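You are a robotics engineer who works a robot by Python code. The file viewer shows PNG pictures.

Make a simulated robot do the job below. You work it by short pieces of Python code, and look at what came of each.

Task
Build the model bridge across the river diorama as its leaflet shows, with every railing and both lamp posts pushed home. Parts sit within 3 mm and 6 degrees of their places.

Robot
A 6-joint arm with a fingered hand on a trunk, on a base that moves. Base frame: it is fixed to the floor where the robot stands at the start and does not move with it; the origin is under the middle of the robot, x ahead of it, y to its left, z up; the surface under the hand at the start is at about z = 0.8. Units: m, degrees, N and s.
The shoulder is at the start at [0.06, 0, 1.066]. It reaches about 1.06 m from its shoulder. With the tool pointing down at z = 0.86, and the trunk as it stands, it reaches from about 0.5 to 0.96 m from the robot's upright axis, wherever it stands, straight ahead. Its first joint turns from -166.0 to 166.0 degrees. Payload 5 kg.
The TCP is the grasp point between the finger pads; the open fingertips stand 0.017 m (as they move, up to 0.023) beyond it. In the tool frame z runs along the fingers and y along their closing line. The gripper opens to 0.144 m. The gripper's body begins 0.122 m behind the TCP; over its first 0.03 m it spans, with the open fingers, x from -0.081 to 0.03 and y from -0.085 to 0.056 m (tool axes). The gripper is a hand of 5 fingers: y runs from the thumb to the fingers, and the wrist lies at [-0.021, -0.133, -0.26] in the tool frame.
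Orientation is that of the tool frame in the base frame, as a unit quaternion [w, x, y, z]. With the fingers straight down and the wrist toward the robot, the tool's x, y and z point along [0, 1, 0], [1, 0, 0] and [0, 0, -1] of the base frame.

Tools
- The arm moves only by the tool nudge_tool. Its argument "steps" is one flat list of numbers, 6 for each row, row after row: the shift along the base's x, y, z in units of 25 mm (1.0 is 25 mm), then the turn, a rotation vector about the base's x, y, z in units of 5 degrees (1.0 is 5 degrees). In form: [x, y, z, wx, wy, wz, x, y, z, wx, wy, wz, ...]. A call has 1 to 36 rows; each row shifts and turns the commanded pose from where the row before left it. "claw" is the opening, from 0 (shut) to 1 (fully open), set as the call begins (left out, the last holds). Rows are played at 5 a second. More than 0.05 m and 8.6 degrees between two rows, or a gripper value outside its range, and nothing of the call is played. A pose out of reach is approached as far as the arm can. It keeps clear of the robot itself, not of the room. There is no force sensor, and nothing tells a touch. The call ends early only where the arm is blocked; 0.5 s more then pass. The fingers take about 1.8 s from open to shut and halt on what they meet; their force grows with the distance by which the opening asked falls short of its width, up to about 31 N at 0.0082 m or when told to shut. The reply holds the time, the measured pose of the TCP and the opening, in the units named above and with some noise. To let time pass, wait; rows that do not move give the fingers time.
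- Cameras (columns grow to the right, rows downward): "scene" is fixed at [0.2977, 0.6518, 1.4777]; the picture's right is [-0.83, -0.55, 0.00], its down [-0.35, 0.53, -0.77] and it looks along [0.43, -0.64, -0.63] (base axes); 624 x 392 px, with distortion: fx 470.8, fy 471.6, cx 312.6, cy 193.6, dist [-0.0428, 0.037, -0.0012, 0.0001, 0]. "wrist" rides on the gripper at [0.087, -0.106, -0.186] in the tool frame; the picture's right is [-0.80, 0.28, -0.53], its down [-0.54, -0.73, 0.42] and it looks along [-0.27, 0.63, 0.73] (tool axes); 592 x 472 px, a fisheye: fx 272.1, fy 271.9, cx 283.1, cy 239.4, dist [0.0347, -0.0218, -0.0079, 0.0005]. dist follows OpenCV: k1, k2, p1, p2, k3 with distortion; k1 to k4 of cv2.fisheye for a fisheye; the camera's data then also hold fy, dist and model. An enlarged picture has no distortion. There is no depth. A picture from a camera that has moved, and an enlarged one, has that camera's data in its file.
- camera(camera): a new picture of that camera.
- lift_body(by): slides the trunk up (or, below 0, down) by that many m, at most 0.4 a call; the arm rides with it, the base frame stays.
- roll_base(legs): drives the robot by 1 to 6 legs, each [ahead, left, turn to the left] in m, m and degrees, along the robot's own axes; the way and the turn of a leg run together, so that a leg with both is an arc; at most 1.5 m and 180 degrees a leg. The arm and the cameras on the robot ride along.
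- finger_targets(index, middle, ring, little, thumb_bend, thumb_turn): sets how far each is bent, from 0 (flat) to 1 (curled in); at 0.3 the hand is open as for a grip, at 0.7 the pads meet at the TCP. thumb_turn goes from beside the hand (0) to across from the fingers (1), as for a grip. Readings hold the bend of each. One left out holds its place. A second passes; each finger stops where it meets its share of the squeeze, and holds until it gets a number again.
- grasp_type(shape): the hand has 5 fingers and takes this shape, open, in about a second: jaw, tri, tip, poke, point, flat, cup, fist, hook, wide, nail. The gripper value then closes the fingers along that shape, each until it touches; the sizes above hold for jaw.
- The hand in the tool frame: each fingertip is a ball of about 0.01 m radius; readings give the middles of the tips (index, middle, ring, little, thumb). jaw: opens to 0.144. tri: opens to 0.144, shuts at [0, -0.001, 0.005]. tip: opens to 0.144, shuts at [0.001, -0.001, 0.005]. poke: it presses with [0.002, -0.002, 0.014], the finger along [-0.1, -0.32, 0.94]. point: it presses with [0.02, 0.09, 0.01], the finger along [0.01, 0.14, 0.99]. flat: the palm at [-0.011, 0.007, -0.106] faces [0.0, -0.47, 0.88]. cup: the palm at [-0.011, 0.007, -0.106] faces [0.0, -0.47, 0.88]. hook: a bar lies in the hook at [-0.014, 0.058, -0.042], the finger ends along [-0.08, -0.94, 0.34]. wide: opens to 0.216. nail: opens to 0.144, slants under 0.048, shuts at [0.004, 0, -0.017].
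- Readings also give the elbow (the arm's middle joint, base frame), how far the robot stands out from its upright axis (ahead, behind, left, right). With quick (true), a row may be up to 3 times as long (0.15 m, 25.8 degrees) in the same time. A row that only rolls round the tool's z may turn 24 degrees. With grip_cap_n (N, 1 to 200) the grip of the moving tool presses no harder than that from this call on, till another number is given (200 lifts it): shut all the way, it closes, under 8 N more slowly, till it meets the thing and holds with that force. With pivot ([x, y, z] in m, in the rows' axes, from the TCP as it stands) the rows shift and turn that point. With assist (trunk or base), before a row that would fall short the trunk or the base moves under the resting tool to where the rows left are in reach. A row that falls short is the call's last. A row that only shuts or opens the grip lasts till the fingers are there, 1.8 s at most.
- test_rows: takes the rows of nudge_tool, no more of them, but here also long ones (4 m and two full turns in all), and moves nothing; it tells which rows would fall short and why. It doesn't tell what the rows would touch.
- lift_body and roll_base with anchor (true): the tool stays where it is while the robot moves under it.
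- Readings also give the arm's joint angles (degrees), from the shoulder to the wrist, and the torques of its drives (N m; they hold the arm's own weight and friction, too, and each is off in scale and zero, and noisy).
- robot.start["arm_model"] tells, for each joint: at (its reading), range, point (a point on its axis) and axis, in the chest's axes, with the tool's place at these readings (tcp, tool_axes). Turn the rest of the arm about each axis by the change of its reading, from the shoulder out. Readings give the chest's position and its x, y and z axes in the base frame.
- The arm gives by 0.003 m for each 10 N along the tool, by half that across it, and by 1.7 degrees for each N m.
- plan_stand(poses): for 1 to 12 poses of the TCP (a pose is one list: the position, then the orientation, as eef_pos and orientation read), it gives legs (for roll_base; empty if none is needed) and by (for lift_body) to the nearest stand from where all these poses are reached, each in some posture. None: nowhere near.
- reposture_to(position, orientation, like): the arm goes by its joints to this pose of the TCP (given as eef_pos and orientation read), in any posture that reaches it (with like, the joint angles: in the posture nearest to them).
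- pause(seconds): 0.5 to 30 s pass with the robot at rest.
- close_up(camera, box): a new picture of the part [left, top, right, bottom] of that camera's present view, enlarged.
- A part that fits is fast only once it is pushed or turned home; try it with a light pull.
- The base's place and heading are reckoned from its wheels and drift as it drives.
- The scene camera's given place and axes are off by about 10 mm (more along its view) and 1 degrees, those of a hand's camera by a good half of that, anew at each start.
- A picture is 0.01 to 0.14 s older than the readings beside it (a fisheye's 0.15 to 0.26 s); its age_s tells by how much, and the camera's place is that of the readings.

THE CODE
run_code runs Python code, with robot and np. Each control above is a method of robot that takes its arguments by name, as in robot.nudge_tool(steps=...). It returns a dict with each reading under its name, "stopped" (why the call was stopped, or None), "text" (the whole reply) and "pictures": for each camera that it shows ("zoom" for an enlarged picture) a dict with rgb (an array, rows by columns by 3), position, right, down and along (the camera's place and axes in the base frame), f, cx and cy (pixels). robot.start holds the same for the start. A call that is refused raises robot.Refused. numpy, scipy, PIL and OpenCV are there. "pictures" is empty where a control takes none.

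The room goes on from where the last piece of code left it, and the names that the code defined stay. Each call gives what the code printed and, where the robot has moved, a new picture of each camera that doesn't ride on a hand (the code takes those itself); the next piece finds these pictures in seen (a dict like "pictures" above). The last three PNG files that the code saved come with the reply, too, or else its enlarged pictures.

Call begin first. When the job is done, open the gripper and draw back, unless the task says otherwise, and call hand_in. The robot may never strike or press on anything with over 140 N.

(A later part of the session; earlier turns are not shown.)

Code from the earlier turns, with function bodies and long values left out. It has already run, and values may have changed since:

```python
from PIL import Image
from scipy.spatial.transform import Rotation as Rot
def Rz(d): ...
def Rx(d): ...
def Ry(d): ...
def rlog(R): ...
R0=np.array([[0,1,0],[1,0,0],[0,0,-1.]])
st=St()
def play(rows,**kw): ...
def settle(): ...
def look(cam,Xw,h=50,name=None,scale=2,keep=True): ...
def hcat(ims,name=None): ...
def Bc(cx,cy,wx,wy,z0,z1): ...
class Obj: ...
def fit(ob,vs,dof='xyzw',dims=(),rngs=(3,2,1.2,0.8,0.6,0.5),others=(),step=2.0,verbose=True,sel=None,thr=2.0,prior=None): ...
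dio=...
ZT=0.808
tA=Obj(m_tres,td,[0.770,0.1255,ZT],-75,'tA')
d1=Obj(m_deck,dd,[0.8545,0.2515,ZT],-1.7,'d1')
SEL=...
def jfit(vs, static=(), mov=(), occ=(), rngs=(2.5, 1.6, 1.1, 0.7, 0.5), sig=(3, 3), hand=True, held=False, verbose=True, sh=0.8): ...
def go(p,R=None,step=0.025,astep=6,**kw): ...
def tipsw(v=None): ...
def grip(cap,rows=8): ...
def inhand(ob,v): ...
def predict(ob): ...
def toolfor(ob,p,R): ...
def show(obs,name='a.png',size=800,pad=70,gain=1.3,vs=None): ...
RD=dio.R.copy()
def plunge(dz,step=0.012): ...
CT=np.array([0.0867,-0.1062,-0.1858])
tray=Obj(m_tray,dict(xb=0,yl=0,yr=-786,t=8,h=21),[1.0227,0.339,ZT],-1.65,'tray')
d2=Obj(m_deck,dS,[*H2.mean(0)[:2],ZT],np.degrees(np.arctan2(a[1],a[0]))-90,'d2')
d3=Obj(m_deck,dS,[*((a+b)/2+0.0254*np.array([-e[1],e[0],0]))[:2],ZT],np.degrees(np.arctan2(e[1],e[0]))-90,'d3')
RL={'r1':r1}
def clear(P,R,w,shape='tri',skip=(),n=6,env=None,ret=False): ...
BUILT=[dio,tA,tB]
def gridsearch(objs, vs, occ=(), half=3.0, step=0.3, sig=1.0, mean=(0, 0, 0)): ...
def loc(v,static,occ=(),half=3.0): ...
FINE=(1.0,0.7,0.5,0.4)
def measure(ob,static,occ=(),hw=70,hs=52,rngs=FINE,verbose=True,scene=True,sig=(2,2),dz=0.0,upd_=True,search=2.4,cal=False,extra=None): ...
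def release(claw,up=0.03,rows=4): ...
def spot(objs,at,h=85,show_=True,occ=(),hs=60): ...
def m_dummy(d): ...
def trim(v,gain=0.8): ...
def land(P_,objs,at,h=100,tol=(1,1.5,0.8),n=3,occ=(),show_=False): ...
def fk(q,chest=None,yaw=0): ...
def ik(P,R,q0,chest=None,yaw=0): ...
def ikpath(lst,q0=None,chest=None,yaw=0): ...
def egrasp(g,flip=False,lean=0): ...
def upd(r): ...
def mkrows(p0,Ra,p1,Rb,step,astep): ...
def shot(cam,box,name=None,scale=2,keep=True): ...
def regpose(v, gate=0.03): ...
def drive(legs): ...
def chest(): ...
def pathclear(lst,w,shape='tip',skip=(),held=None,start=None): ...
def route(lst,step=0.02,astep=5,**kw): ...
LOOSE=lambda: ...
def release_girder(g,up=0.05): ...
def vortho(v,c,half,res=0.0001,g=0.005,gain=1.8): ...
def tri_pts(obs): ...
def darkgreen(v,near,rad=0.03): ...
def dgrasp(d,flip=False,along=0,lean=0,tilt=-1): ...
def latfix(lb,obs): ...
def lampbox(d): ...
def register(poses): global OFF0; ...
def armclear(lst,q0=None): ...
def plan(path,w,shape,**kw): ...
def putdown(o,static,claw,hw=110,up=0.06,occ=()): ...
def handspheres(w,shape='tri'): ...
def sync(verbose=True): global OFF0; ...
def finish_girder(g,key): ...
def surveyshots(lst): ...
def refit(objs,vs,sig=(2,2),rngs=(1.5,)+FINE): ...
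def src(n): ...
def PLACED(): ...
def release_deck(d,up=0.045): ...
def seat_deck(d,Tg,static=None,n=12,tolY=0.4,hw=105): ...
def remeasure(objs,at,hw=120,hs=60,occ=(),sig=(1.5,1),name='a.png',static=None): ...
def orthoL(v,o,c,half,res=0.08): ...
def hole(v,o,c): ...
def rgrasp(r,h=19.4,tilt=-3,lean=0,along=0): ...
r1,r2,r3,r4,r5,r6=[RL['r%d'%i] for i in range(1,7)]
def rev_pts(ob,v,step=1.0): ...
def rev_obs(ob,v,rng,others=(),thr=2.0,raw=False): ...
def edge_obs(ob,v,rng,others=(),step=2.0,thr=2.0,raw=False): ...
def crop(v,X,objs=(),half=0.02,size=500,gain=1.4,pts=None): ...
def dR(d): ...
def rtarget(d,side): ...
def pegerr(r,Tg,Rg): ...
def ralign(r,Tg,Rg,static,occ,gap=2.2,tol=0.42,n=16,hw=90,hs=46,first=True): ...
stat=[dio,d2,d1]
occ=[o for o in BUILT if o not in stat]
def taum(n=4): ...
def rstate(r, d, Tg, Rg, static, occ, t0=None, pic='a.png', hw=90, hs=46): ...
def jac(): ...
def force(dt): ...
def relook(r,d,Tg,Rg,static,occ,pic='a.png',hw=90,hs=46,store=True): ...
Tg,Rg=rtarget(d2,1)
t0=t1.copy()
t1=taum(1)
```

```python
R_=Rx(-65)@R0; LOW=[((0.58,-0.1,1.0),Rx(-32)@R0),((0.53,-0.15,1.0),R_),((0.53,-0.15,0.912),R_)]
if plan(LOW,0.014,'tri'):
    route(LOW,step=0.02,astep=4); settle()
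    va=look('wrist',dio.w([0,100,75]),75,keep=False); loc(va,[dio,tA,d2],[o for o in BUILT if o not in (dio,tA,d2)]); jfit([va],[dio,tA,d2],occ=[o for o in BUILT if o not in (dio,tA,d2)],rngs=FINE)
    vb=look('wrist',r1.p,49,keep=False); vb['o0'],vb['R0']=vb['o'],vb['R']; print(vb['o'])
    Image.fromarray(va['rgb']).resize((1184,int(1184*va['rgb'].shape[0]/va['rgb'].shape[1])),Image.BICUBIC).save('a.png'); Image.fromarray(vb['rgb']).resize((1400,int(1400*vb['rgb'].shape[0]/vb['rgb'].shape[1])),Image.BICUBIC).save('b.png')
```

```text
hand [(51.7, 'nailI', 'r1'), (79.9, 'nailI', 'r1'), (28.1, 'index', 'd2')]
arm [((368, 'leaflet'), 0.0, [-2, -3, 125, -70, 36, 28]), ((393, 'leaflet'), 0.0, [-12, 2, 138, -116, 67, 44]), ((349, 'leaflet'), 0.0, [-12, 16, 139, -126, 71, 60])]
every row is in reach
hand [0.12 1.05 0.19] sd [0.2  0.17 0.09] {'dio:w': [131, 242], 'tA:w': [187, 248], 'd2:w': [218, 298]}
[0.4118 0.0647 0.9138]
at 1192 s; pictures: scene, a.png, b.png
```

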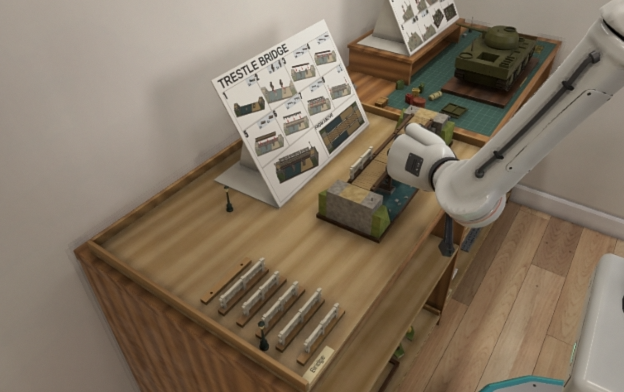

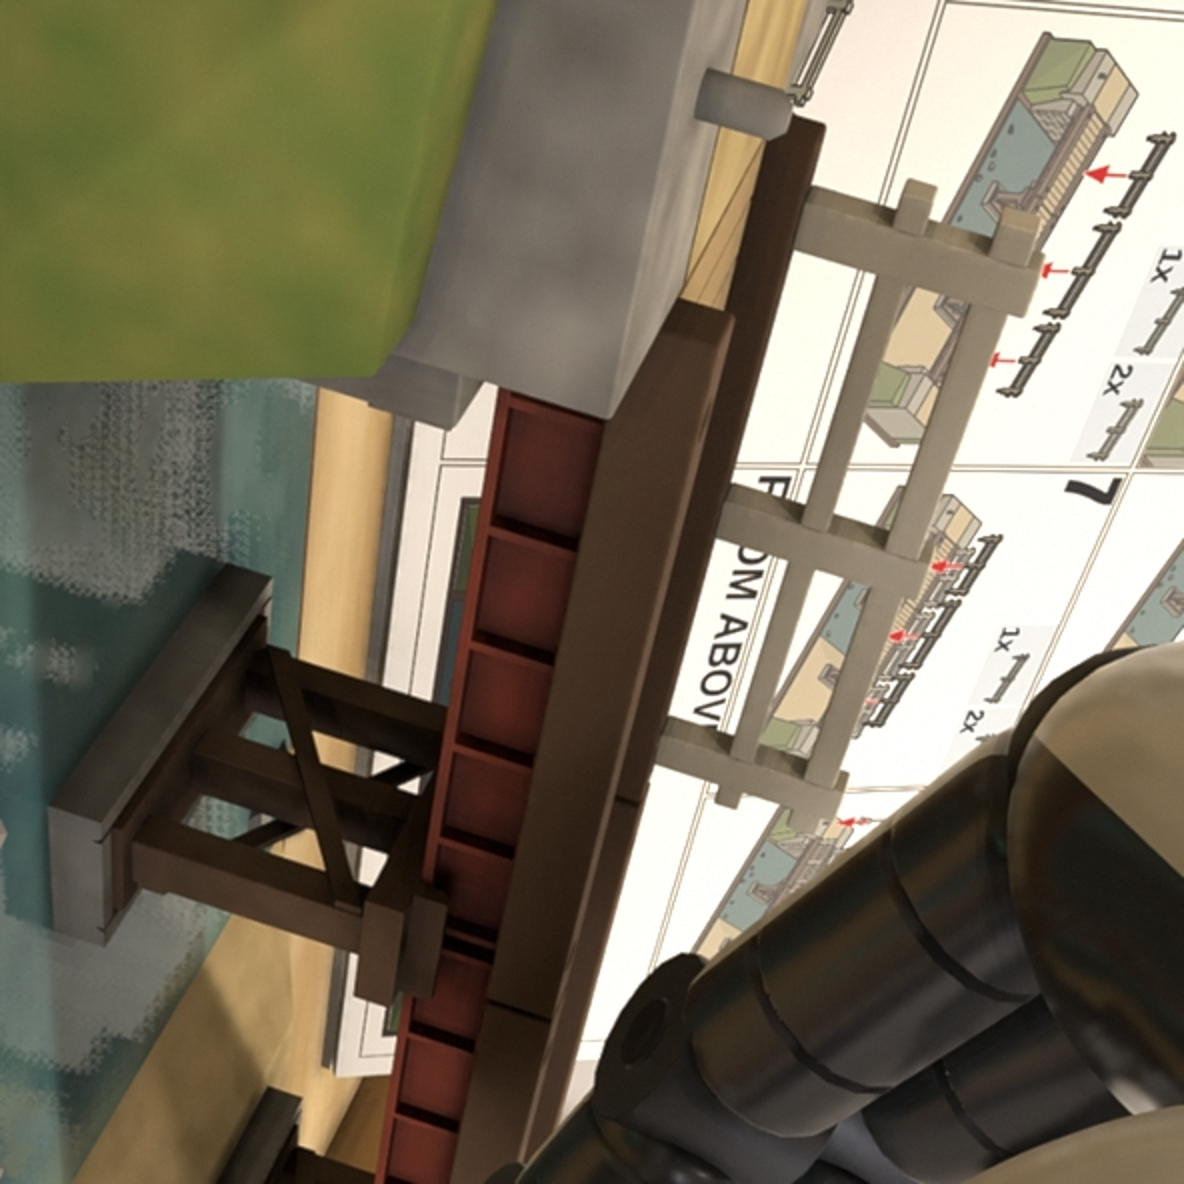

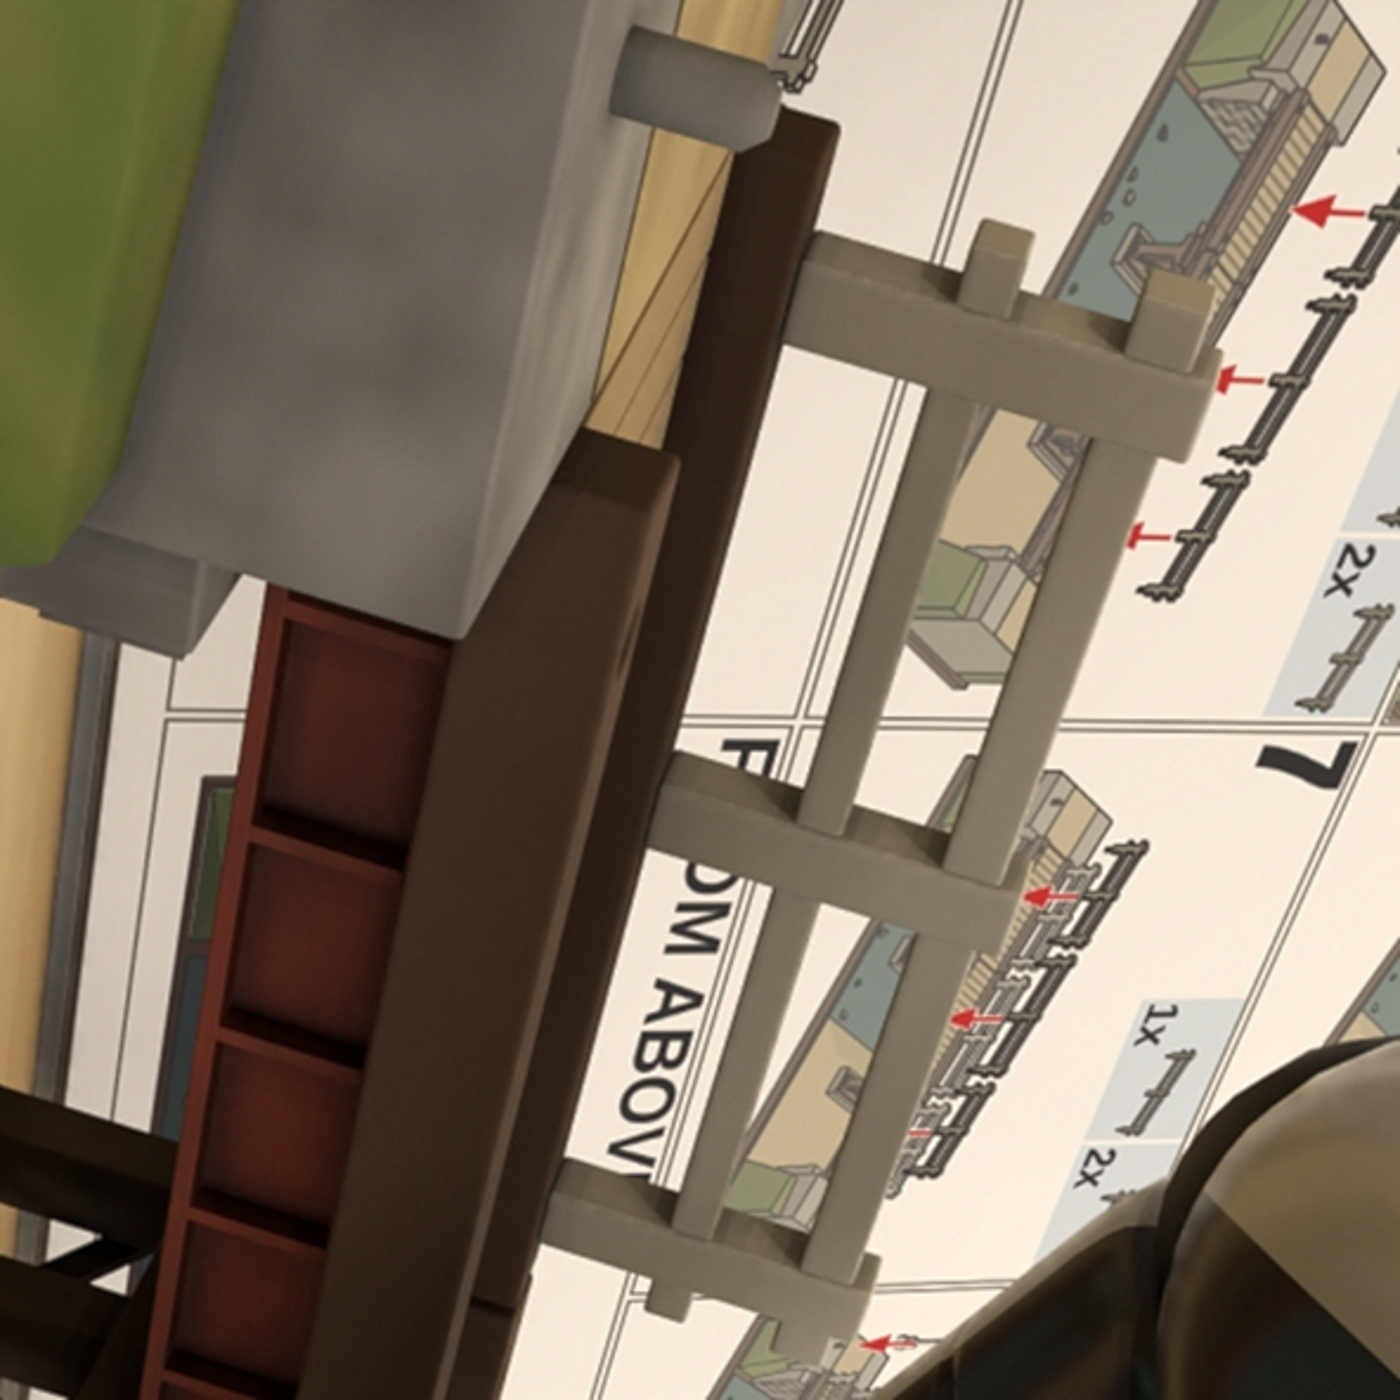

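```python
def m_rail2(d):
    o=[Bc(0,y,d['pw'],d['pw'],0,d['H']) for y in (-d['S']/2,0,d['S']/2)]
    o+=[Bc(0,0,d['rw'],d['S']+d['ex'],d['a0'],d['a1']),Bc(0,0,d['rw2'],d['S']+d['ex'],d['b0'],d['b1'])]
    return o
m_rail=m_rail2
for r in RL.values(): r.fn=m_rail2; r.d['rw2']=3.6
vsr=[va]+st.vs; VLOW=va
fit(r1,vsr,'xyzuvw',('pw','H','ex','rw','rw2','a0','a1','b0','b1'),rngs=(1.2,0.8,0.6,0.5),others=[d2,dio],step=1.0)
hcat([crop(v,r1.w([0,35,14]),[r1],0.024,560) for v in vsr],'a.png')
route([((0.53,-0.15,1.0),st.tR),((0.58,-0.05,1.0),Rx(-25)@R0),((0.66,0.1,0.99),Rz(-8)@R0)],astep=5); settle(); print(st.q)
```

```text
r1 p=[652.24 -77.5  893.99] yaw,ry,rx=[0.85 0.38 0.17] {'pw': 5.69, 'H': 29.27, 'ex': 13.76, 'rw': 5.11, 'rw2': 4.73, 'a0': 22.6, 'a1': 27.32, 'b0': 10.71, 'b1': 14.58} med 0.08 [(753, 803), (445, 481), (641, 728)] sd [0.03 0.03 0.07 0.03 0.17 0.04]
[-11.6   9.1   0.  108.7 -33.9  33.8  29.7]
at 1200 s; pictures: scene, a.png
```

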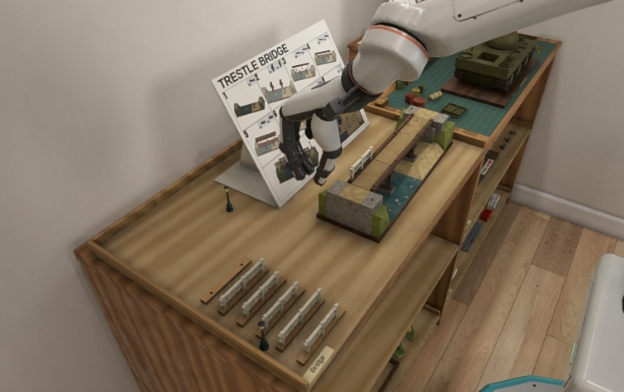

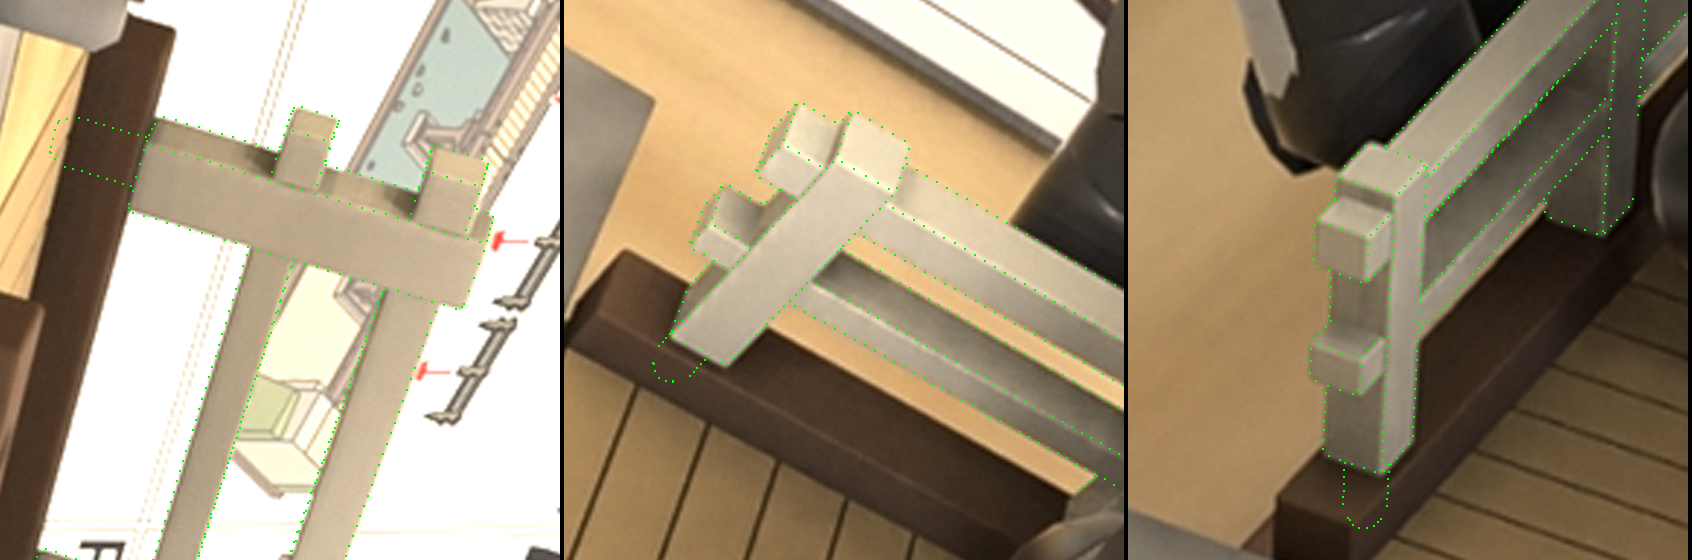

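```python
for r in (r2,r3,r4,r5,r6):
    for k in ('pw','H','ex','rw','rw2','a0','a1','b0','b1'): r.d[k]=r1.d[k]
    r.p[2]+=0.0003
def racked(): return [r for r in (r1,r2,r3,r4,r5,r6) if r not in BUILT]
def pick_rail(r,via=()):
    play([[0]*6]*4,claw=0.082); sync(False)
    P_,R_=rgrasp(r,h=18.9,tilt=-3.5); oth=[o for o in racked() if o is not r][:2]+[tray]; at=r.p+[-0.025,0.02,0.015]
    path=list(via)+[(P_+[0,0,0.11],R_),(P_+[0,0,0.032],R_)]; print(clear(P_,R_,0.0118,'tri',skip=[r],n=3))
    if not plan(path+[(P_,R_)],0.0118,'tri',skip=[r]): return False
    route(path,step=0.025); settle(); v=spot([r]+oth,at,105,False); trim(v,0.6)
    go(P_+[0,0,0.017],step=0.008); settle(); v=spot([r]+oth,at,105,False); trim(v,0.4)
    if np.abs(v['P']-st.tp)[:2].max()>0.002: print('off'); return False
    v=land(P_,[r]+oth,at,105,tol=(0.9,1.0,0.9),n=3); inhand(r,v); grip(10); measure(r,oth,hw=105,hs=45,rngs=(1.5,)+FINE,verbose=False); print(r,r.hp*1000)
    go(st.tp+[0,0,0.004],step=0.002); go(st.tp+[0,0,0.010],step=0.003); settle(); measure(r,oth,hw=105,hs=45,rngs=(2,1.5)+FINE,sig=(2,4)); print(r.hp*1000,st.w)
    show([r],'b.png',size=600,pad=50); go(st.tp+[0,0,0.10],step=0.015); return True
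def calib_rail(r,y):
    path=[((0.64,0.08,0.99),Rz(30)@Ry(-5)@R0),((0.63,y,0.99),Rz(65)@Ry(-5)@R0)]; Pc=(0.63,y,0.975)
    if not plan(path+[(Pc,path[-1][1])],0.006,'tri',held=r): return False
    route(path+[(Pc,path[-1][1])]); settle(); sync(False); predict(r)
    measure(r,[dio,d2,d1,d3],hw=95,hs=44,rngs=(3,2,1.5,1.25,0.7,0.5),sig=(2,4),occ=[o for o in BUILT if o.fn is m_rail]); r.hp0,r.hR0=r.hp.copy(),r.hR.copy()
    print('hp',np.round(r.hp*1000,2),'hR',np.round(Rot.from_matrix(R0@r.hR).as_euler('ZYX',degrees=True),2),st.w)
    hcat([crop(v,r.w([0,r.d['S']/2-10,10]),[r],0.03,600) for v in st.vs],'a.png'); return True
if pick_rail(r2): calib_rail(r2,-0.13)
```

```text
[(1.3, 'thumb', 'r3'), (15.2, 'nailT', 'table'), (37.6, 'thumb', 'r4')]
hand [(88.8, 'nailT', 'r3'), (19.9, 'nailT', 'r3'), (1.3, 'thumb', 'r3')]
arm [((325, 'leaflet'), 0.0, [-26, 23, 97, -48, 33, 49]), ((300, 'leaflet'), 0.0, [-26, 30, 100, -60, 26, 66]), ((287, 'leaflet'), 0.0, [-26, 33, 100, -67, 23, 75])]
every row is in reach
landed [ 0.82 -0.1   0.26] read [-0.3  0.6  0.9] sd [0.05 0.06 0.12] {'r2:w': [265, 334], 'r3:w': [486, 547], 'r4:w': [490, 534], 'tray:w': [185, 186]}
landed [0.21 0.27 0.01] read [ 0.7 -0.6  0.9] sd [0.04 0.05 0.11] {'r2:w': [277, 334], 'r3:w': [434, 490], 'r4:w': [498, 536], 'tray:w': [168, 170]}
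landed [ 0.5   0.01 -1.12] read [-0.5 -0.4 -1.2] sd [0.04 0.05 0.11] {'r2:w': [328, 389], 'r3:w': [287, 332], 'r4:w': [499, 538], 'tray:w': [147, 151]}
landed [-0.32  0.17 -0.92] read [-0.7 -0.1 -0.9] sd [0.04 0.05 0.11] {'r2:w': [317, 376], 'r3:w': [307, 362], 'r4:w': [484, 535], 'tray:w': [150, 151]}
landed [-0.45 -0.68 -0.88] read [-1.6 -0.2 -1.9] sd [0.04 0.05 0.11] {'r2:w': [321, 384], 'r3:w': [331, 381], 'r4:w': [506, 535], 'tray:w': [148, 149]}
width 0.0011 tips [[0.0124, 0.0108, 0.0052], [-0.0118, 0.0118, 0.0063], [0.0, -0.0108, 0.0037]]
r2 p=[701.28 262.26 817.65] yaw,ry,rx=[-1.95  3.56 -0.12] [ 0.8262 -2.1185 22.7143]
hand [ 2.01 -0.24 -0.03] sd [0.04 0.05 0.12] {'r3:w': [424, 477], 'r4:w': [500, 536], 'tray:w': [137, 146], 'r2:w': [318, 361], 'r2:s': [332, 356]}
   r2 p=[702.27 263.28 830.84] yaw,ry,rx=[-3.48  3.58  0.14] sd [0.25 0.12 0.37 0.25 0.27 0.2 ]
[ 1.1213 -2.1577 23.2958] 0.0
hand [(73.8, 'held', 'r1'), (42.9, 'held', 'r1'), (31.7, 'held', 'r1')]
arm [((319, 'leaflet'), 0.0, [2, 7, 113, 36, 35, -75]), ((291, 'leaflet'), 0.0, [28, 28, 84, 17, 90, -134]), ((283, 'leaflet'), 0.0, [28, 29, 85, 18, 89, -135])]
every row is in reach
hand [ 1.17  1.26 -0.25] sd [0.12 0.14 0.22] {'dio:w': [131, 168], 'd2:w': [286, 331], 'd1:w': [226, 287], 'r2:w': [309, 343], 'r2:s': [259, 324]}
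   r2 p=[ 627.9  -129.11  952.  ] yaw,ry,rx=[62.45  1.89  0.07] sd [0.12 0.14 0.22 0.23 0.16 0.13]
hp [ 0.75 -2.43 23.31] hR [-2.51  6.88  0.08] 0.0001
at 1226 s; pictures: scene, b.png, a.png
```

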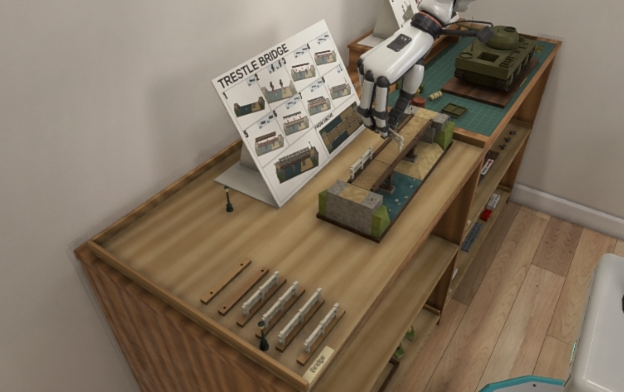

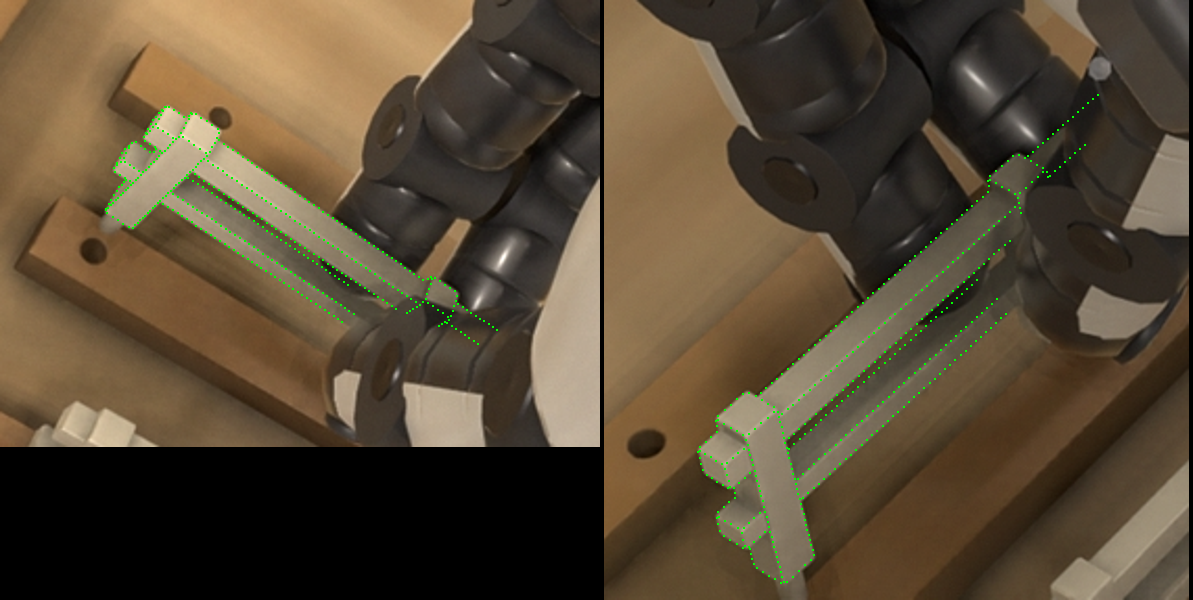

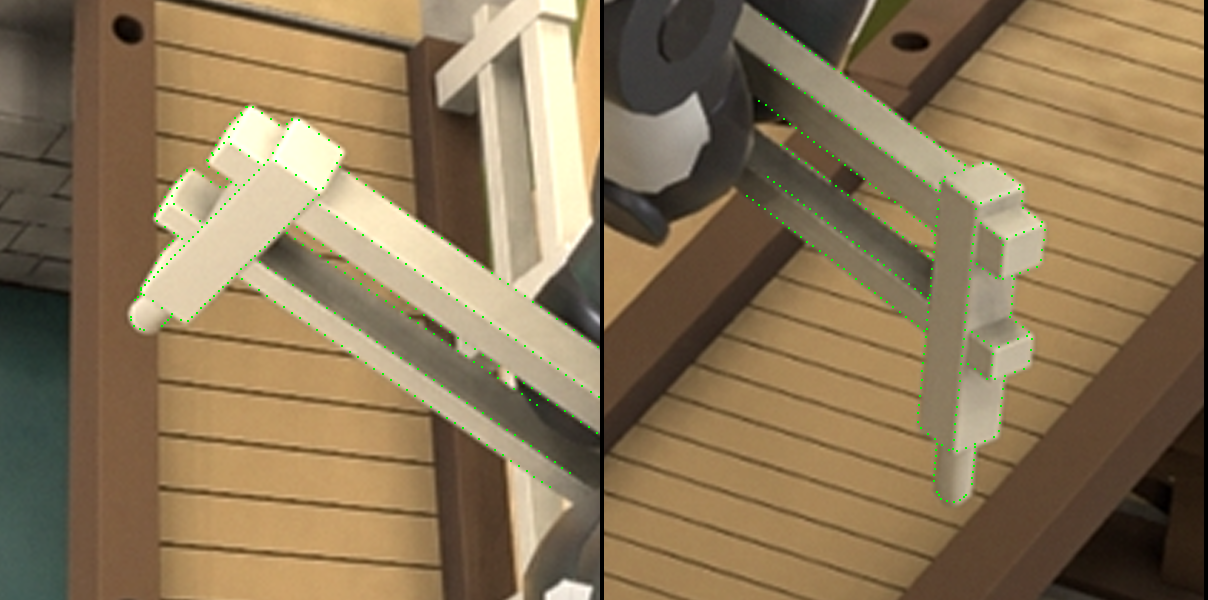

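```python
def deckfix(ds,r,at,hw=100,hs=52):
    predict(r); vs=[look('wrist',at,hw,keep=False),look('scene',at,hs,keep=False)]; oc=[o for o in BUILT if o not in ds and o not in (dio,)]+[r]
    loc(vs[0],[dio]+ds,oc); old=[(o.p.copy(),o.R.copy()) for o in ds]; f=jfit(vs,[dio],ds,oc,(1.5,)+FINE,sig=(0.8,0.8,0.1,0.05,0.05,0.8),verbose=False)
    for o,(p,R) in zip(ds,old): print(o.name,'dio',np.round((o.p-dio.p)@RD*1000,2),'moved',np.round((o.p-p)@RD*1000,2),np.round(np.degrees(rlog(o.R@R.T)),2)); o.p[2]=p[2]; o.R=Rz(o.ypr()[0])
    print(f['q'])
def approach_rail(r,d,side,nb):
    global Tg,Rg,stat,occ
    Tg,Rg=rtarget(d,side); P_,R_=toolfor(r,Tg,Rg); print(clear(P_,R_,0.0145,'tri',skip=[r],n=3)); stat=[dio,d]+nb; occ=[o for o in BUILT if o not in stat]
    path=[(P_+[0,0,0.06],R_),(P_+[0,0,0.042],R_)]
    if not plan(path+[(P_+[0,0,0.018],R_)],0.006,'tri',held=r): return False
    route(path,step=0.015); settle(); measure(r,stat,occ,verbose=False,hw=95,hs=46,sig=(0.5,0.25,0.25,0.8,1.0,0.6),cal=True,search=0); E=pegerr(r,Tg,Rg); print('high',np.round(E,1).tolist())
    if np.abs(E[:,:2]).max()>3.5: return False
    go(P_+[0,0,0.018],step=0.008); settle(); deckfix([d]+nb,r,d.w([0,0,10])+[0,0.025,0]); Tg,Rg=rtarget(d,side)
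    ok=ralign(r,Tg,Rg,stat,occ,hw=95); H=[Tg+Rg@[0,s*r.d['S']/2000,0] for s in (1,-1)]
    hcat([crop(st.vs[0],H[0],[r,d],0.015,500,pts=H),crop(st.vs[1],H[0],[r,d],0.015,500,pts=H),crop(st.vs[1],H[1],[r,d],0.015,500,pts=H)],'a.png'); return ok
def insert_rail(r,d):
    global t0
    t0=taum(2); E=pegerr(r,Tg,Rg); plunge((E[:,2].mean()+4.0)/1000,step=0.008); t1=taum(1); F=force(t1-t0); print(F); rstate(r,d,Tg,Rg,stat,occ,t0,pic='b.png',hw=95)
    e=(r.p-Tg)@Rg; a=np.degrees(rlog(r.R@Rg.T))
    if e[2]>0.0056 or -F[2]>1.8 or abs(a[0])>1.8: print('not in'); return False
    return True
def home_rail(r,d,side,F0=2.5):
    nom=dio.w([side*25.35,{d2:113.3,d1:0,d3:-113.2}[d],0])
    for i in range(3):
        e=(r.p-Tg)@Rg; ex=(r.p-nom)@RD; a=np.degrees(rlog(r.R@RD.T)); dz=max(e[2]-0.0002,0)+(0.002 if i==0 else 0.0012)
        go(st.tp+[-np.clip(ex[0],-0.001,0.001)*0.7,-np.clip(e[1],-0.001,0.001)*0.7,-dz],Rz(-np.clip(a[2],-1,1)*0.6)@st.tR,step=0.002); t1=taum(1); F=force(t1-t0); print(F); rstate(r,d,Tg,Rg,stat,occ,t0,pic=None,hw=95)
        if -F[2]>F0 or abs(np.degrees(rlog(st.dd.R@d.R.T))[1])>2: break
    if ((r.p-Tg)@Rg)[2]>0.0008: print('not home'); return False
    play([[0]*6]*5,claw=0.095); settle(); relook(r,d,Tg,Rg,stat,occ,pic='c.png',hw=95); T_=(tipsw(st.vs[0])[[0,1,4]]-r.p)@r.R*1000; print(np.round(T_,1).tolist())
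    off=(T_[:2,0].mean()+T_[2,0]+0.7)/2; go(st.tp+[-np.clip(off,-1.5,1.5)/1000,0,0.004],step=0.004); go(st.tp+[0,0,0.022],step=0.004); go(st.tp+[0,0,0.04],step=0.015); settle(); BUILT.append(r); return True
ok=approach_rail(r2,d1,1,[d2]) and insert_rail(r2,d1)
```

```text
[(10.0, 'nailT', 'd1'), (16.2, 'nailT', 'g2'), (22.5, 'nailT', 'g5')]
hand [(30.5, 'held', 'r1'), (15.9, 'held', 'r1'), (7.4, 'held', 'r1')]
arm [((300, 'leaflet'), 0.0, [27, 13, 109, 41, 31, -75]), ((329, 'leaflet'), 0.0, [27, 14, 110, 45, 29, -79]), ((317, 'leaflet'), 0.0, [27, 16, 111, 51, 27, -85])]
every row is in reach
high [[0.4, 1.4, 35.6], [1.5, 1.4, 35.5]]
d1 dio [-0.01  0.05 69.79] moved [-0.31  0.17  0.01] [-0.02 -0.    0.32]
d2 dio [ -0.15 112.68  70.08] moved [-0.08  0.03 -0.04] [ 0.01  0.   -0.02]
{'dio:w': [222, 244], 'd1:w': [337, 367], 'd1:s': [385, 400], 'd2:w': [288, 301], 'd2:s': [261, 298]}
0 pegs [[1.11, 0.47, 2.51], [0.08, 0.49, 4.19]] ang [-0.93  0.69 -0.58] hp [ 0.4 -2.6 23.2] [[313, 350], [102, 105], [325, 346], [405, 491]]
1 pegs [[0.89, 0.44, 1.48], [0.66, 0.45, 2.67]] ang [-0.66  0.39 -0.13] hp [ 0.5 -2.6 23.2] [[316, 347], [104, 107], [325, 354], [419, 504]]
2 pegs [[0.81, 0.51, 2.72], [0.57, 0.52, 2.74]] ang [-0.01  0.24 -0.13] hp [ 0.5 -2.6 23.2] [[322, 351], [102, 105], [323, 342], [399, 458]]
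3 pegs [[0.3, -0.23, 2.28], [0.0, -0.23, 2.33]] ang [-0.03  0.32 -0.17] hp [ 0.4 -2.6 23.2] [[325, 353], [99, 105], [325, 353], [402, 464]]
[ 0.1  0.8 -2.1]
rail [1.   0.63 4.39] ang [ 3.78 -0.94 -0.62] hp [ 1.3  -2.36 23.22] | deck [-0.28  0.48  0.51] [0.05 2.49 0.62] | tau [-0.59  1.39 -0.04  0.98 -0.29  0.22 -0.03] [[330, 356], [369, 422], [312, 323], [292, 332]]
not in
at 1240 s; pictures: scene, a.png, b.png
```

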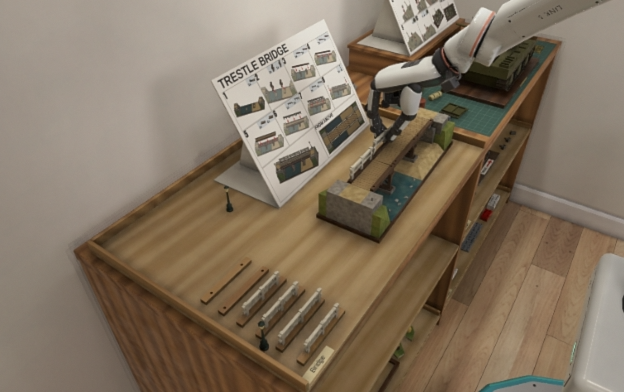

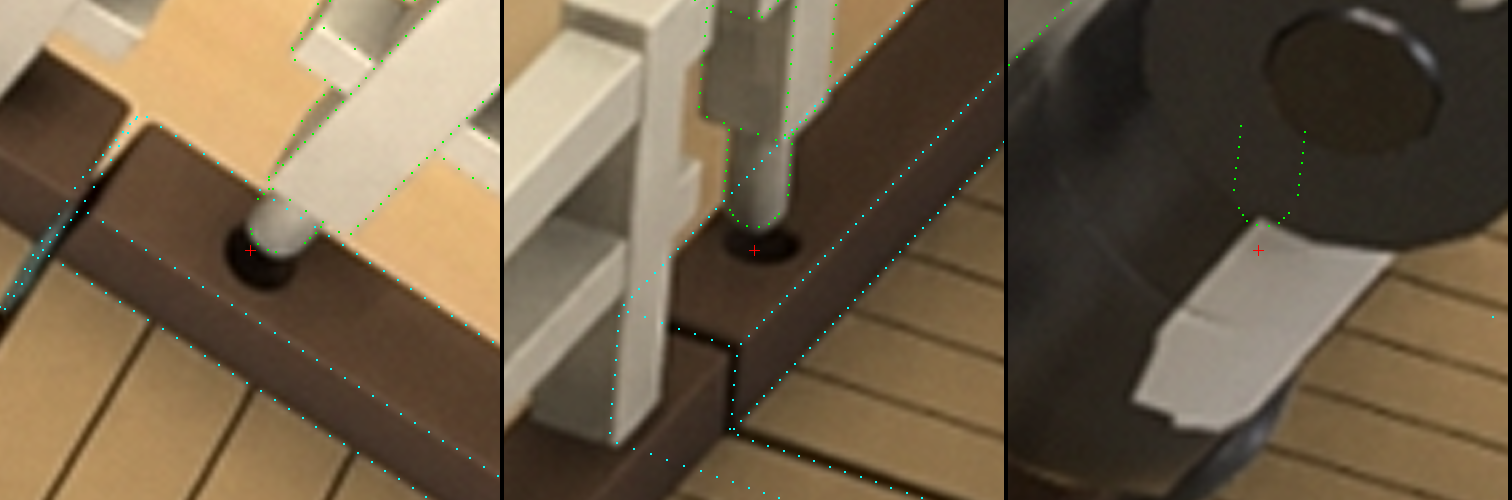

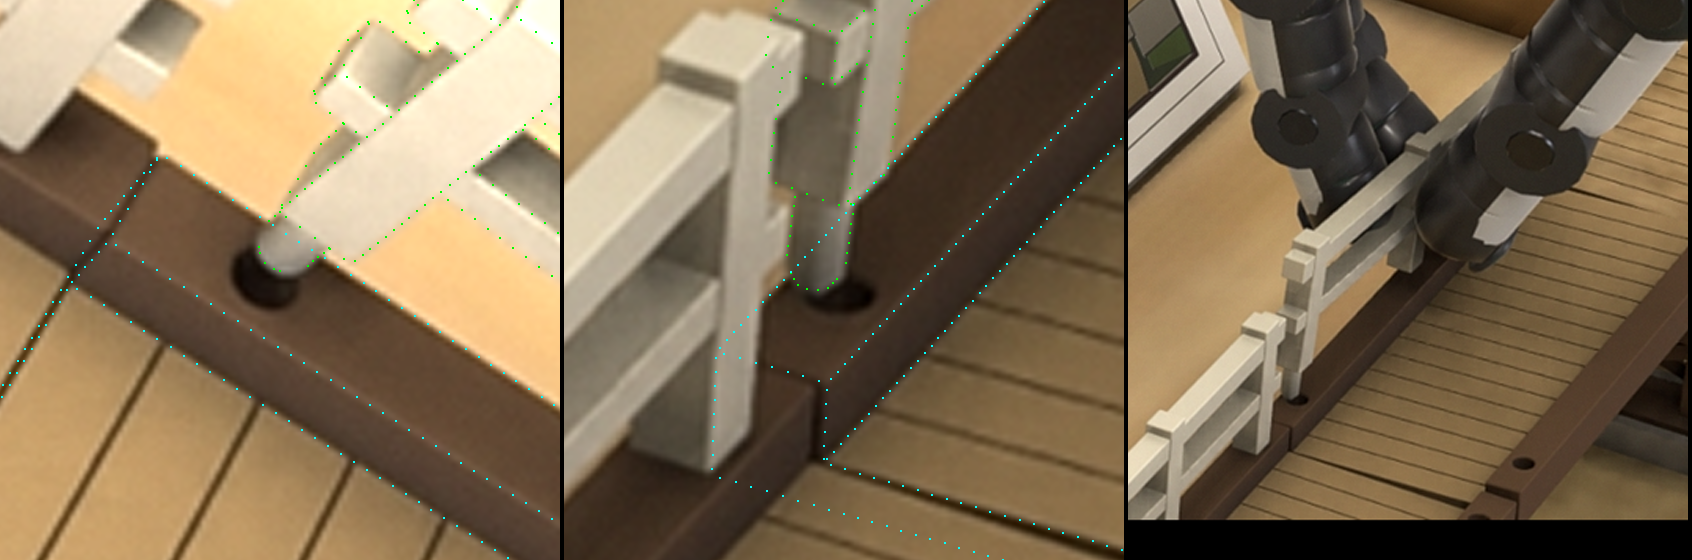

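```python
go(st.tp+[0,0,0.004],step=0.002); go(st.tp+[0,0,0.010],step=0.003); settle()
for d,hy in ((d2,41.05),(d1,51.55),(d3,41.05)):
    d.revs=[(sx*25.35,sy*hy,[(2.235,15.66),(2.235,15.67)],[1]) for sx in (1,-1) for sy in (1,-1)]; d.rstep=0.5; d._k=None
SEL['m_deck']=lambda P,I,A,ob:abs(P[:,1])<ob.d['L']/2-0.2
def deckfix(ds,r,at,hw=100,hs=52,pic=None):
    if r is not None: predict(r)
    vs=[look('wrist',at,hw,keep=False),look('scene',at,hs,keep=False)]; oc=[o for o in BUILT if o not in ds and o not in (dio,)]+([r] if r is not None else [])
    loc(vs[0],[dio]+ds,oc); jfit(vs[:1],[dio],[],oc+ds,FINE,verbose=False); old=[(o.p.copy(),o.R.copy()) for o in ds]
    for o in ds:
        o.p=o.p+gridsearch([o],vs,oc+[q for q in ds if q is not o],1.6,0.2,sig=2.0)*[1,1,0]/1000
    f=jfit(vs,[dio],ds,oc,FINE,sig=(0.8,0.8,0.1,0.05,0.05,0.8),verbose=False)
    for o,(p,R) in zip(ds,old): print(o.name,'dio',np.round((o.p-dio.p)@RD*1000,2),'moved',np.round((o.p-p)@RD*1000,2),np.round(np.degrees(rlog(o.R@R.T)),2)); o.p[2]=p[2]; o.R=Rz(o.ypr()[0])
    print(f['q']); st.vs=vs
for d in (d1,d2,d3): d.p[2]=ZT+0.07
deckfix([d1,d2],r2,d1.w([0,0,10])+[0,0.025,0])
hcat([crop(v,dio.w([0,58,85]),[d1,d2],0.04,700) for v in st.vs],'a.png')
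measure(r2,[dio,d1,d2],[o for o in BUILT if o not in (dio,d1,d2)],hw=95,hs=46,rngs=(2.5,1.5)+FINE,sig=(1,3)); print(r2.hp*1000,Rot.from_matrix(R0@r2.hR).as_euler('ZYX',degrees=True))
```

```text
d1 dio [-0.44  0.77 69.93] moved [-0.43  0.72 -0.07] [0.   0.   0.24]
d2 dio [ -0.29 113.65  69.95] moved [-0.13  0.98 -0.05] [ 0.01  0.   -0.17]
{'dio:w': [181, 243], 'd1:w': [372, 377], 'd1:s': [414, 424], 'd2:w': [278, 300], 'd2:s': [253, 307]}
hand [-0.7   0.76 -0.34] sd [0.09 0.11 0.16] {'dio:w': [56, 67], 'd1:w': [372, 377], 'd2:w': [58, 72], 'r2:w': [331, 341], 'r2:s': [360, 423]}
   r2 p=[ 654.36 -190.55  910.96] yaw,ry,rx=[-1.02 -0.43  0.73] sd [0.14 0.07 0.19 0.16 0.23 0.12]
[ 0.5055 -2.5466 23.6524] [-3.3291  6.6898  0.2178]
at 1243 s; pictures: scene, a.png
```

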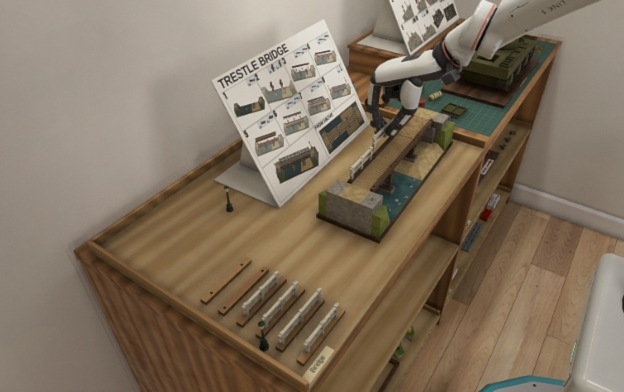

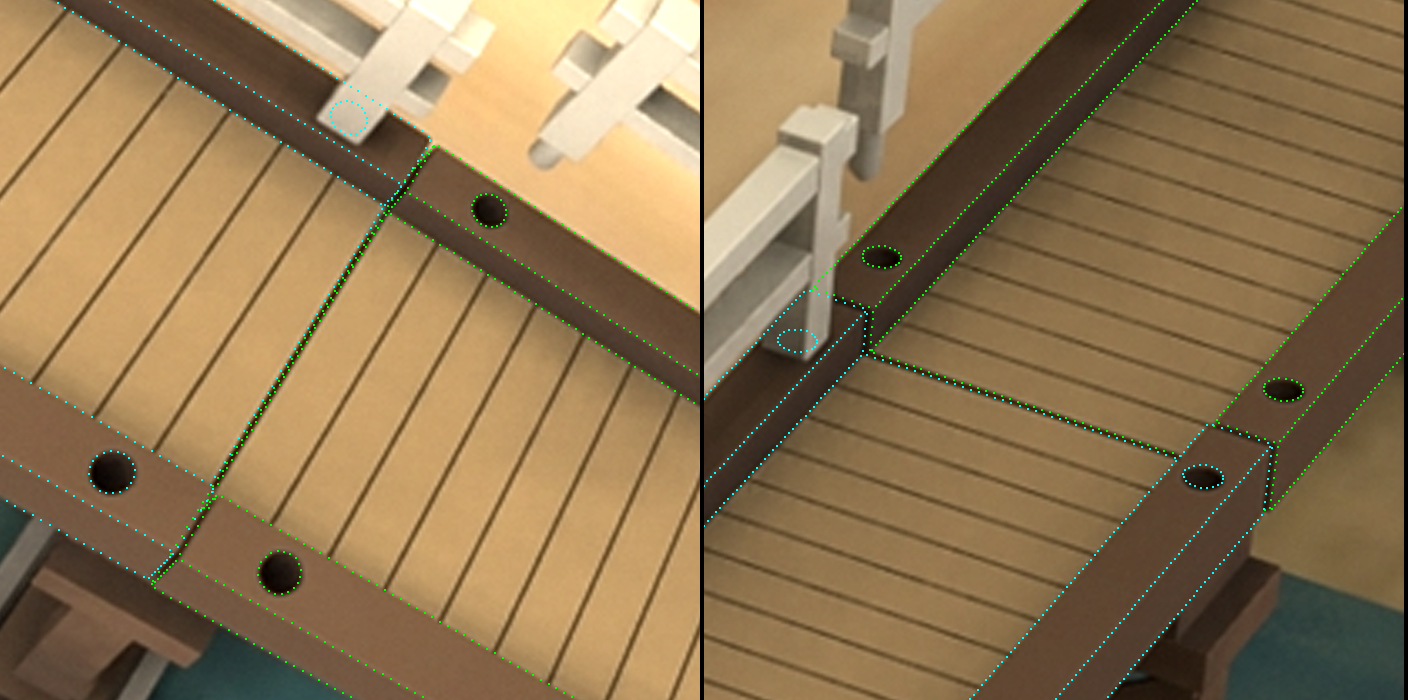

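```python
r2.hp0,r2.hR0=r2.hp.copy(),r2.hR.copy(); Tg,Rg=rtarget(d1,1)
def holepics(r,d,name='a.png'):
    H=[Tg+Rg@[0,s*r.d['S']/2000,0] for s in (1,-1)]
    hcat([crop(st.vs[0],H[0],[r,d],0.015,500,pts=H),crop(st.vs[1],H[0],[r,d],0.015,500,pts=H),crop(st.vs[1],H[1],[r,d],0.015,500,pts=H)],name)
ok=ralign(r2,Tg,Rg,stat,occ,hw=95,gap=1.7,tol=0.38); holepics(r2,d1)
ok=ok and insert_rail(r2,d1)
```

```text
0 pegs [[0.71, 0.25, 1.74], [-0.22, 0.25, 1.84]] ang [-0.06 -0.32 -0.52] hp [ 0.5 -2.6 23.6] [[342, 358], [95, 107], [324, 349], [380, 414]]
1 pegs [[0.64, -0.45, 1.23], [0.58, -0.44, 2.04]] ang [-0.45 -0.41 -0.03] hp [ 0.5 -2.6 23.5] [[350, 360], [88, 104], [320, 341], [412, 483]]
2 pegs [[-0.3, -0.42, 2.1], [-0.1, -0.42, 1.61]] ang [ 0.27 -0.04  0.11] hp [ 0.6 -2.6 23.6] [[341, 359], [90, 104], [325, 343], [435, 509]]
3 pegs [[-0.02, 1.03, 2.6], [0.24, 1.05, 0.48]] ang [1.18 0.4  0.15] hp [ 1.  -2.7 23.3] [[348, 359], [96, 109], [319, 350], [408, 491]]
4 pegs [[-0.95, -0.05, 0.97], [-0.6, -0.05, 0.82]] ang [0.08 0.27 0.19] hp [ 1.  -2.6 23.3] [[334, 355], [97, 111], [324, 352], [425, 500]]
5 pegs [[-0.28, 0.54, 1.32], [0.1, 0.55, 1.2]] ang [0.06 0.26 0.21] hp [ 1.  -2.6 23.3] [[345, 360], [99, 111], [328, 352], [410, 498]]
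6 pegs [[0.4, -0.51, 0.94], [-0.32, -0.5, 2.33]] ang [-0.77 -1.09 -0.4 ] hp [ 0.9 -2.3 23.5] [[342, 357], [94, 107], [331, 353], [379, 443]]
7 pegs [[0.67, -0.22, 2.1], [0.05, -0.22, 2.25]] ang [-0.08 -0.53 -0.34] hp [ 0.9 -2.3 23.5] [[345, 359], [88, 103], [330, 361], [388, 454]]
8 pegs [[0.9, -0.12, 1.03], [-0.18, -0.11, 1.79]] ang [-0.43 -0.92 -0.6 ] hp [ 1.  -2.  23.7] [[342, 358], [94, 107], [317, 350], [379, 420]]
9 pegs [[0.04, 0.25, 1.89], [-0.19, 0.25, 1.68]] ang [ 0.12 -0.4  -0.13] hp [ 1.  -1.9 23.7] [[339, 356], [94, 109], [319, 339], [367, 423]]
[-0.6  0.1  0.6]
rail [-0.04 -0.44  4.99] ang [-0.12 -0.05 -0.47] hp [ 1.06 -1.86 23.27] | deck [-0.02  0.02 -0.38] [ 0.1  -0.09 -0.1 ] | tau [ 0.01 -0.3   0.    0.08  0.    0.03  0.02] [[325, 343], [378, 420], [262, 269], [249, 282]]
at 1258 s; pictures: scene, a.png, b.png
```

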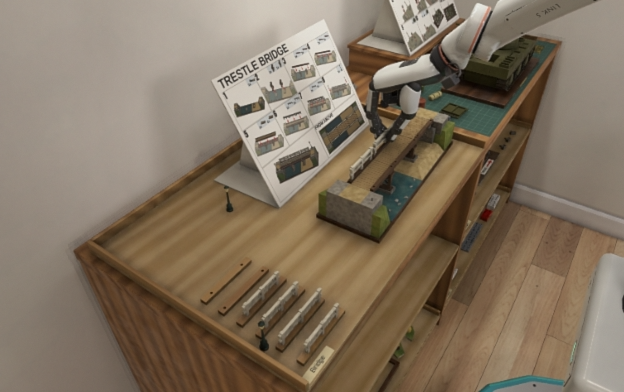

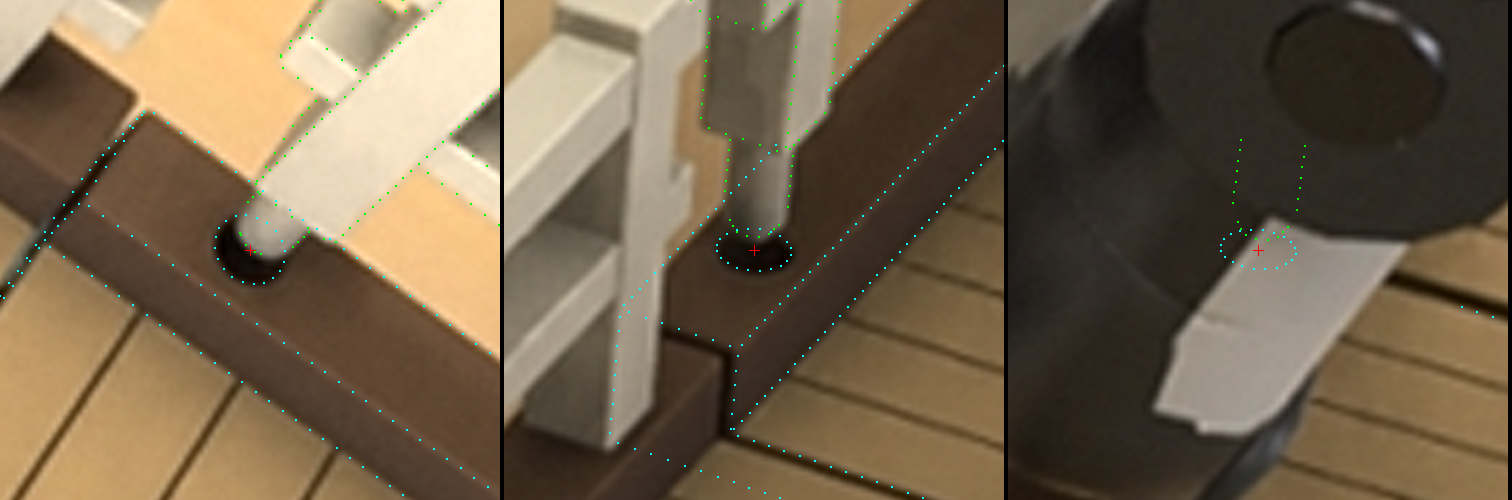

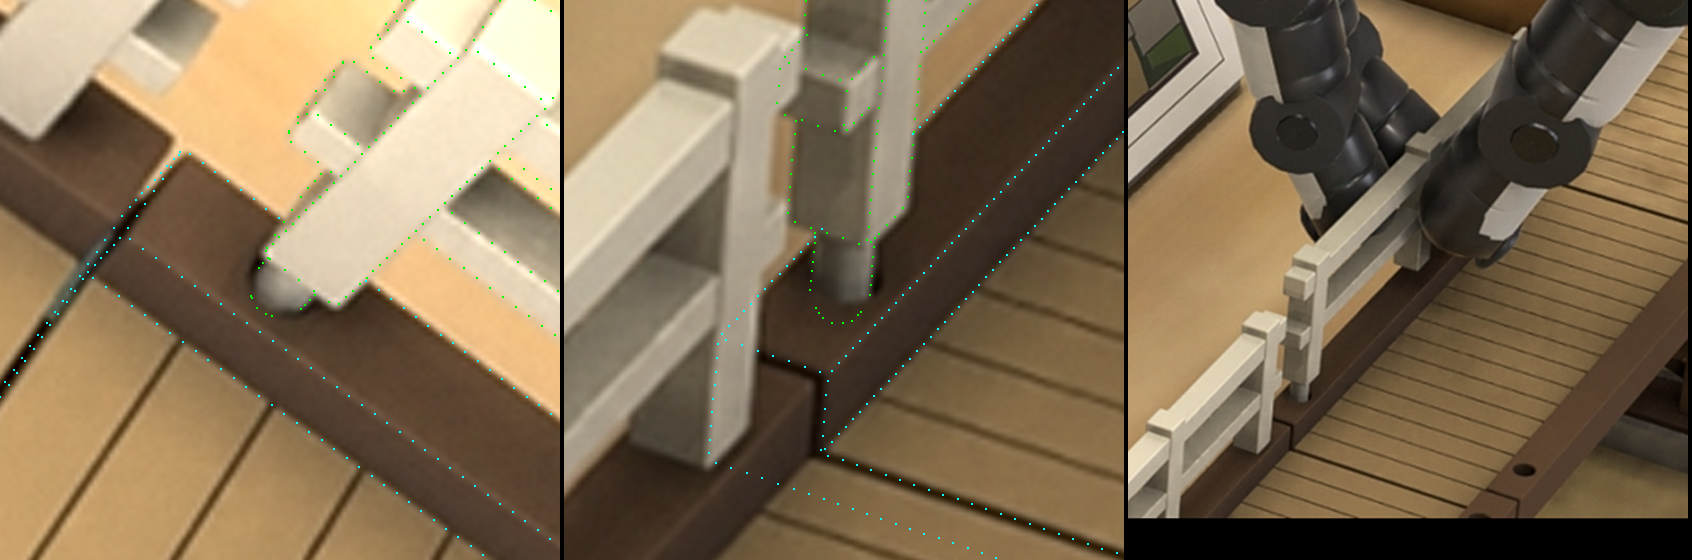

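```python
def _copy(s):
    o=Obj(s.fn,s.d,s.p,0,s.name); o.R=s.R.copy()
    for k in ('revs','rstep','noedge'):
        if hasattr(s,k): setattr(o,k,getattr(s,k))
    return o
Obj.copy=_copy
home_rail(r2,d1,1)
```

```text
[-0.3  0.  -3.8]
rail [ 0.42 -0.04  0.15] ang [-0.    1.29 -0.4 ] hp [ 0.77 -2.26 22.6 ] | deck [-0.06 -0.15  0.15] [ 0.04  1.37 -0.22] | tau [ 0.03  2.46  0.08  1.63 -0.5   0.06 -0.08] [[323, 354], [383, 474], [320, 327], [306, 341]]
rail on deck [-0.05  0.24  0.79] ang [-0.03  0.08 -0.28] | deck in dio [-0.43  0.63 69.57] [ 0.04  0.03 -0.12] [[364, 389], [493, 568], [317, 327], [292, 343]]
[[15.6, 13.4, 16.8], [19.6, -11.5, 16.8], [-16.8, -1.4, 14.3]]
at 1266 s; pictures: scene, c.png
```

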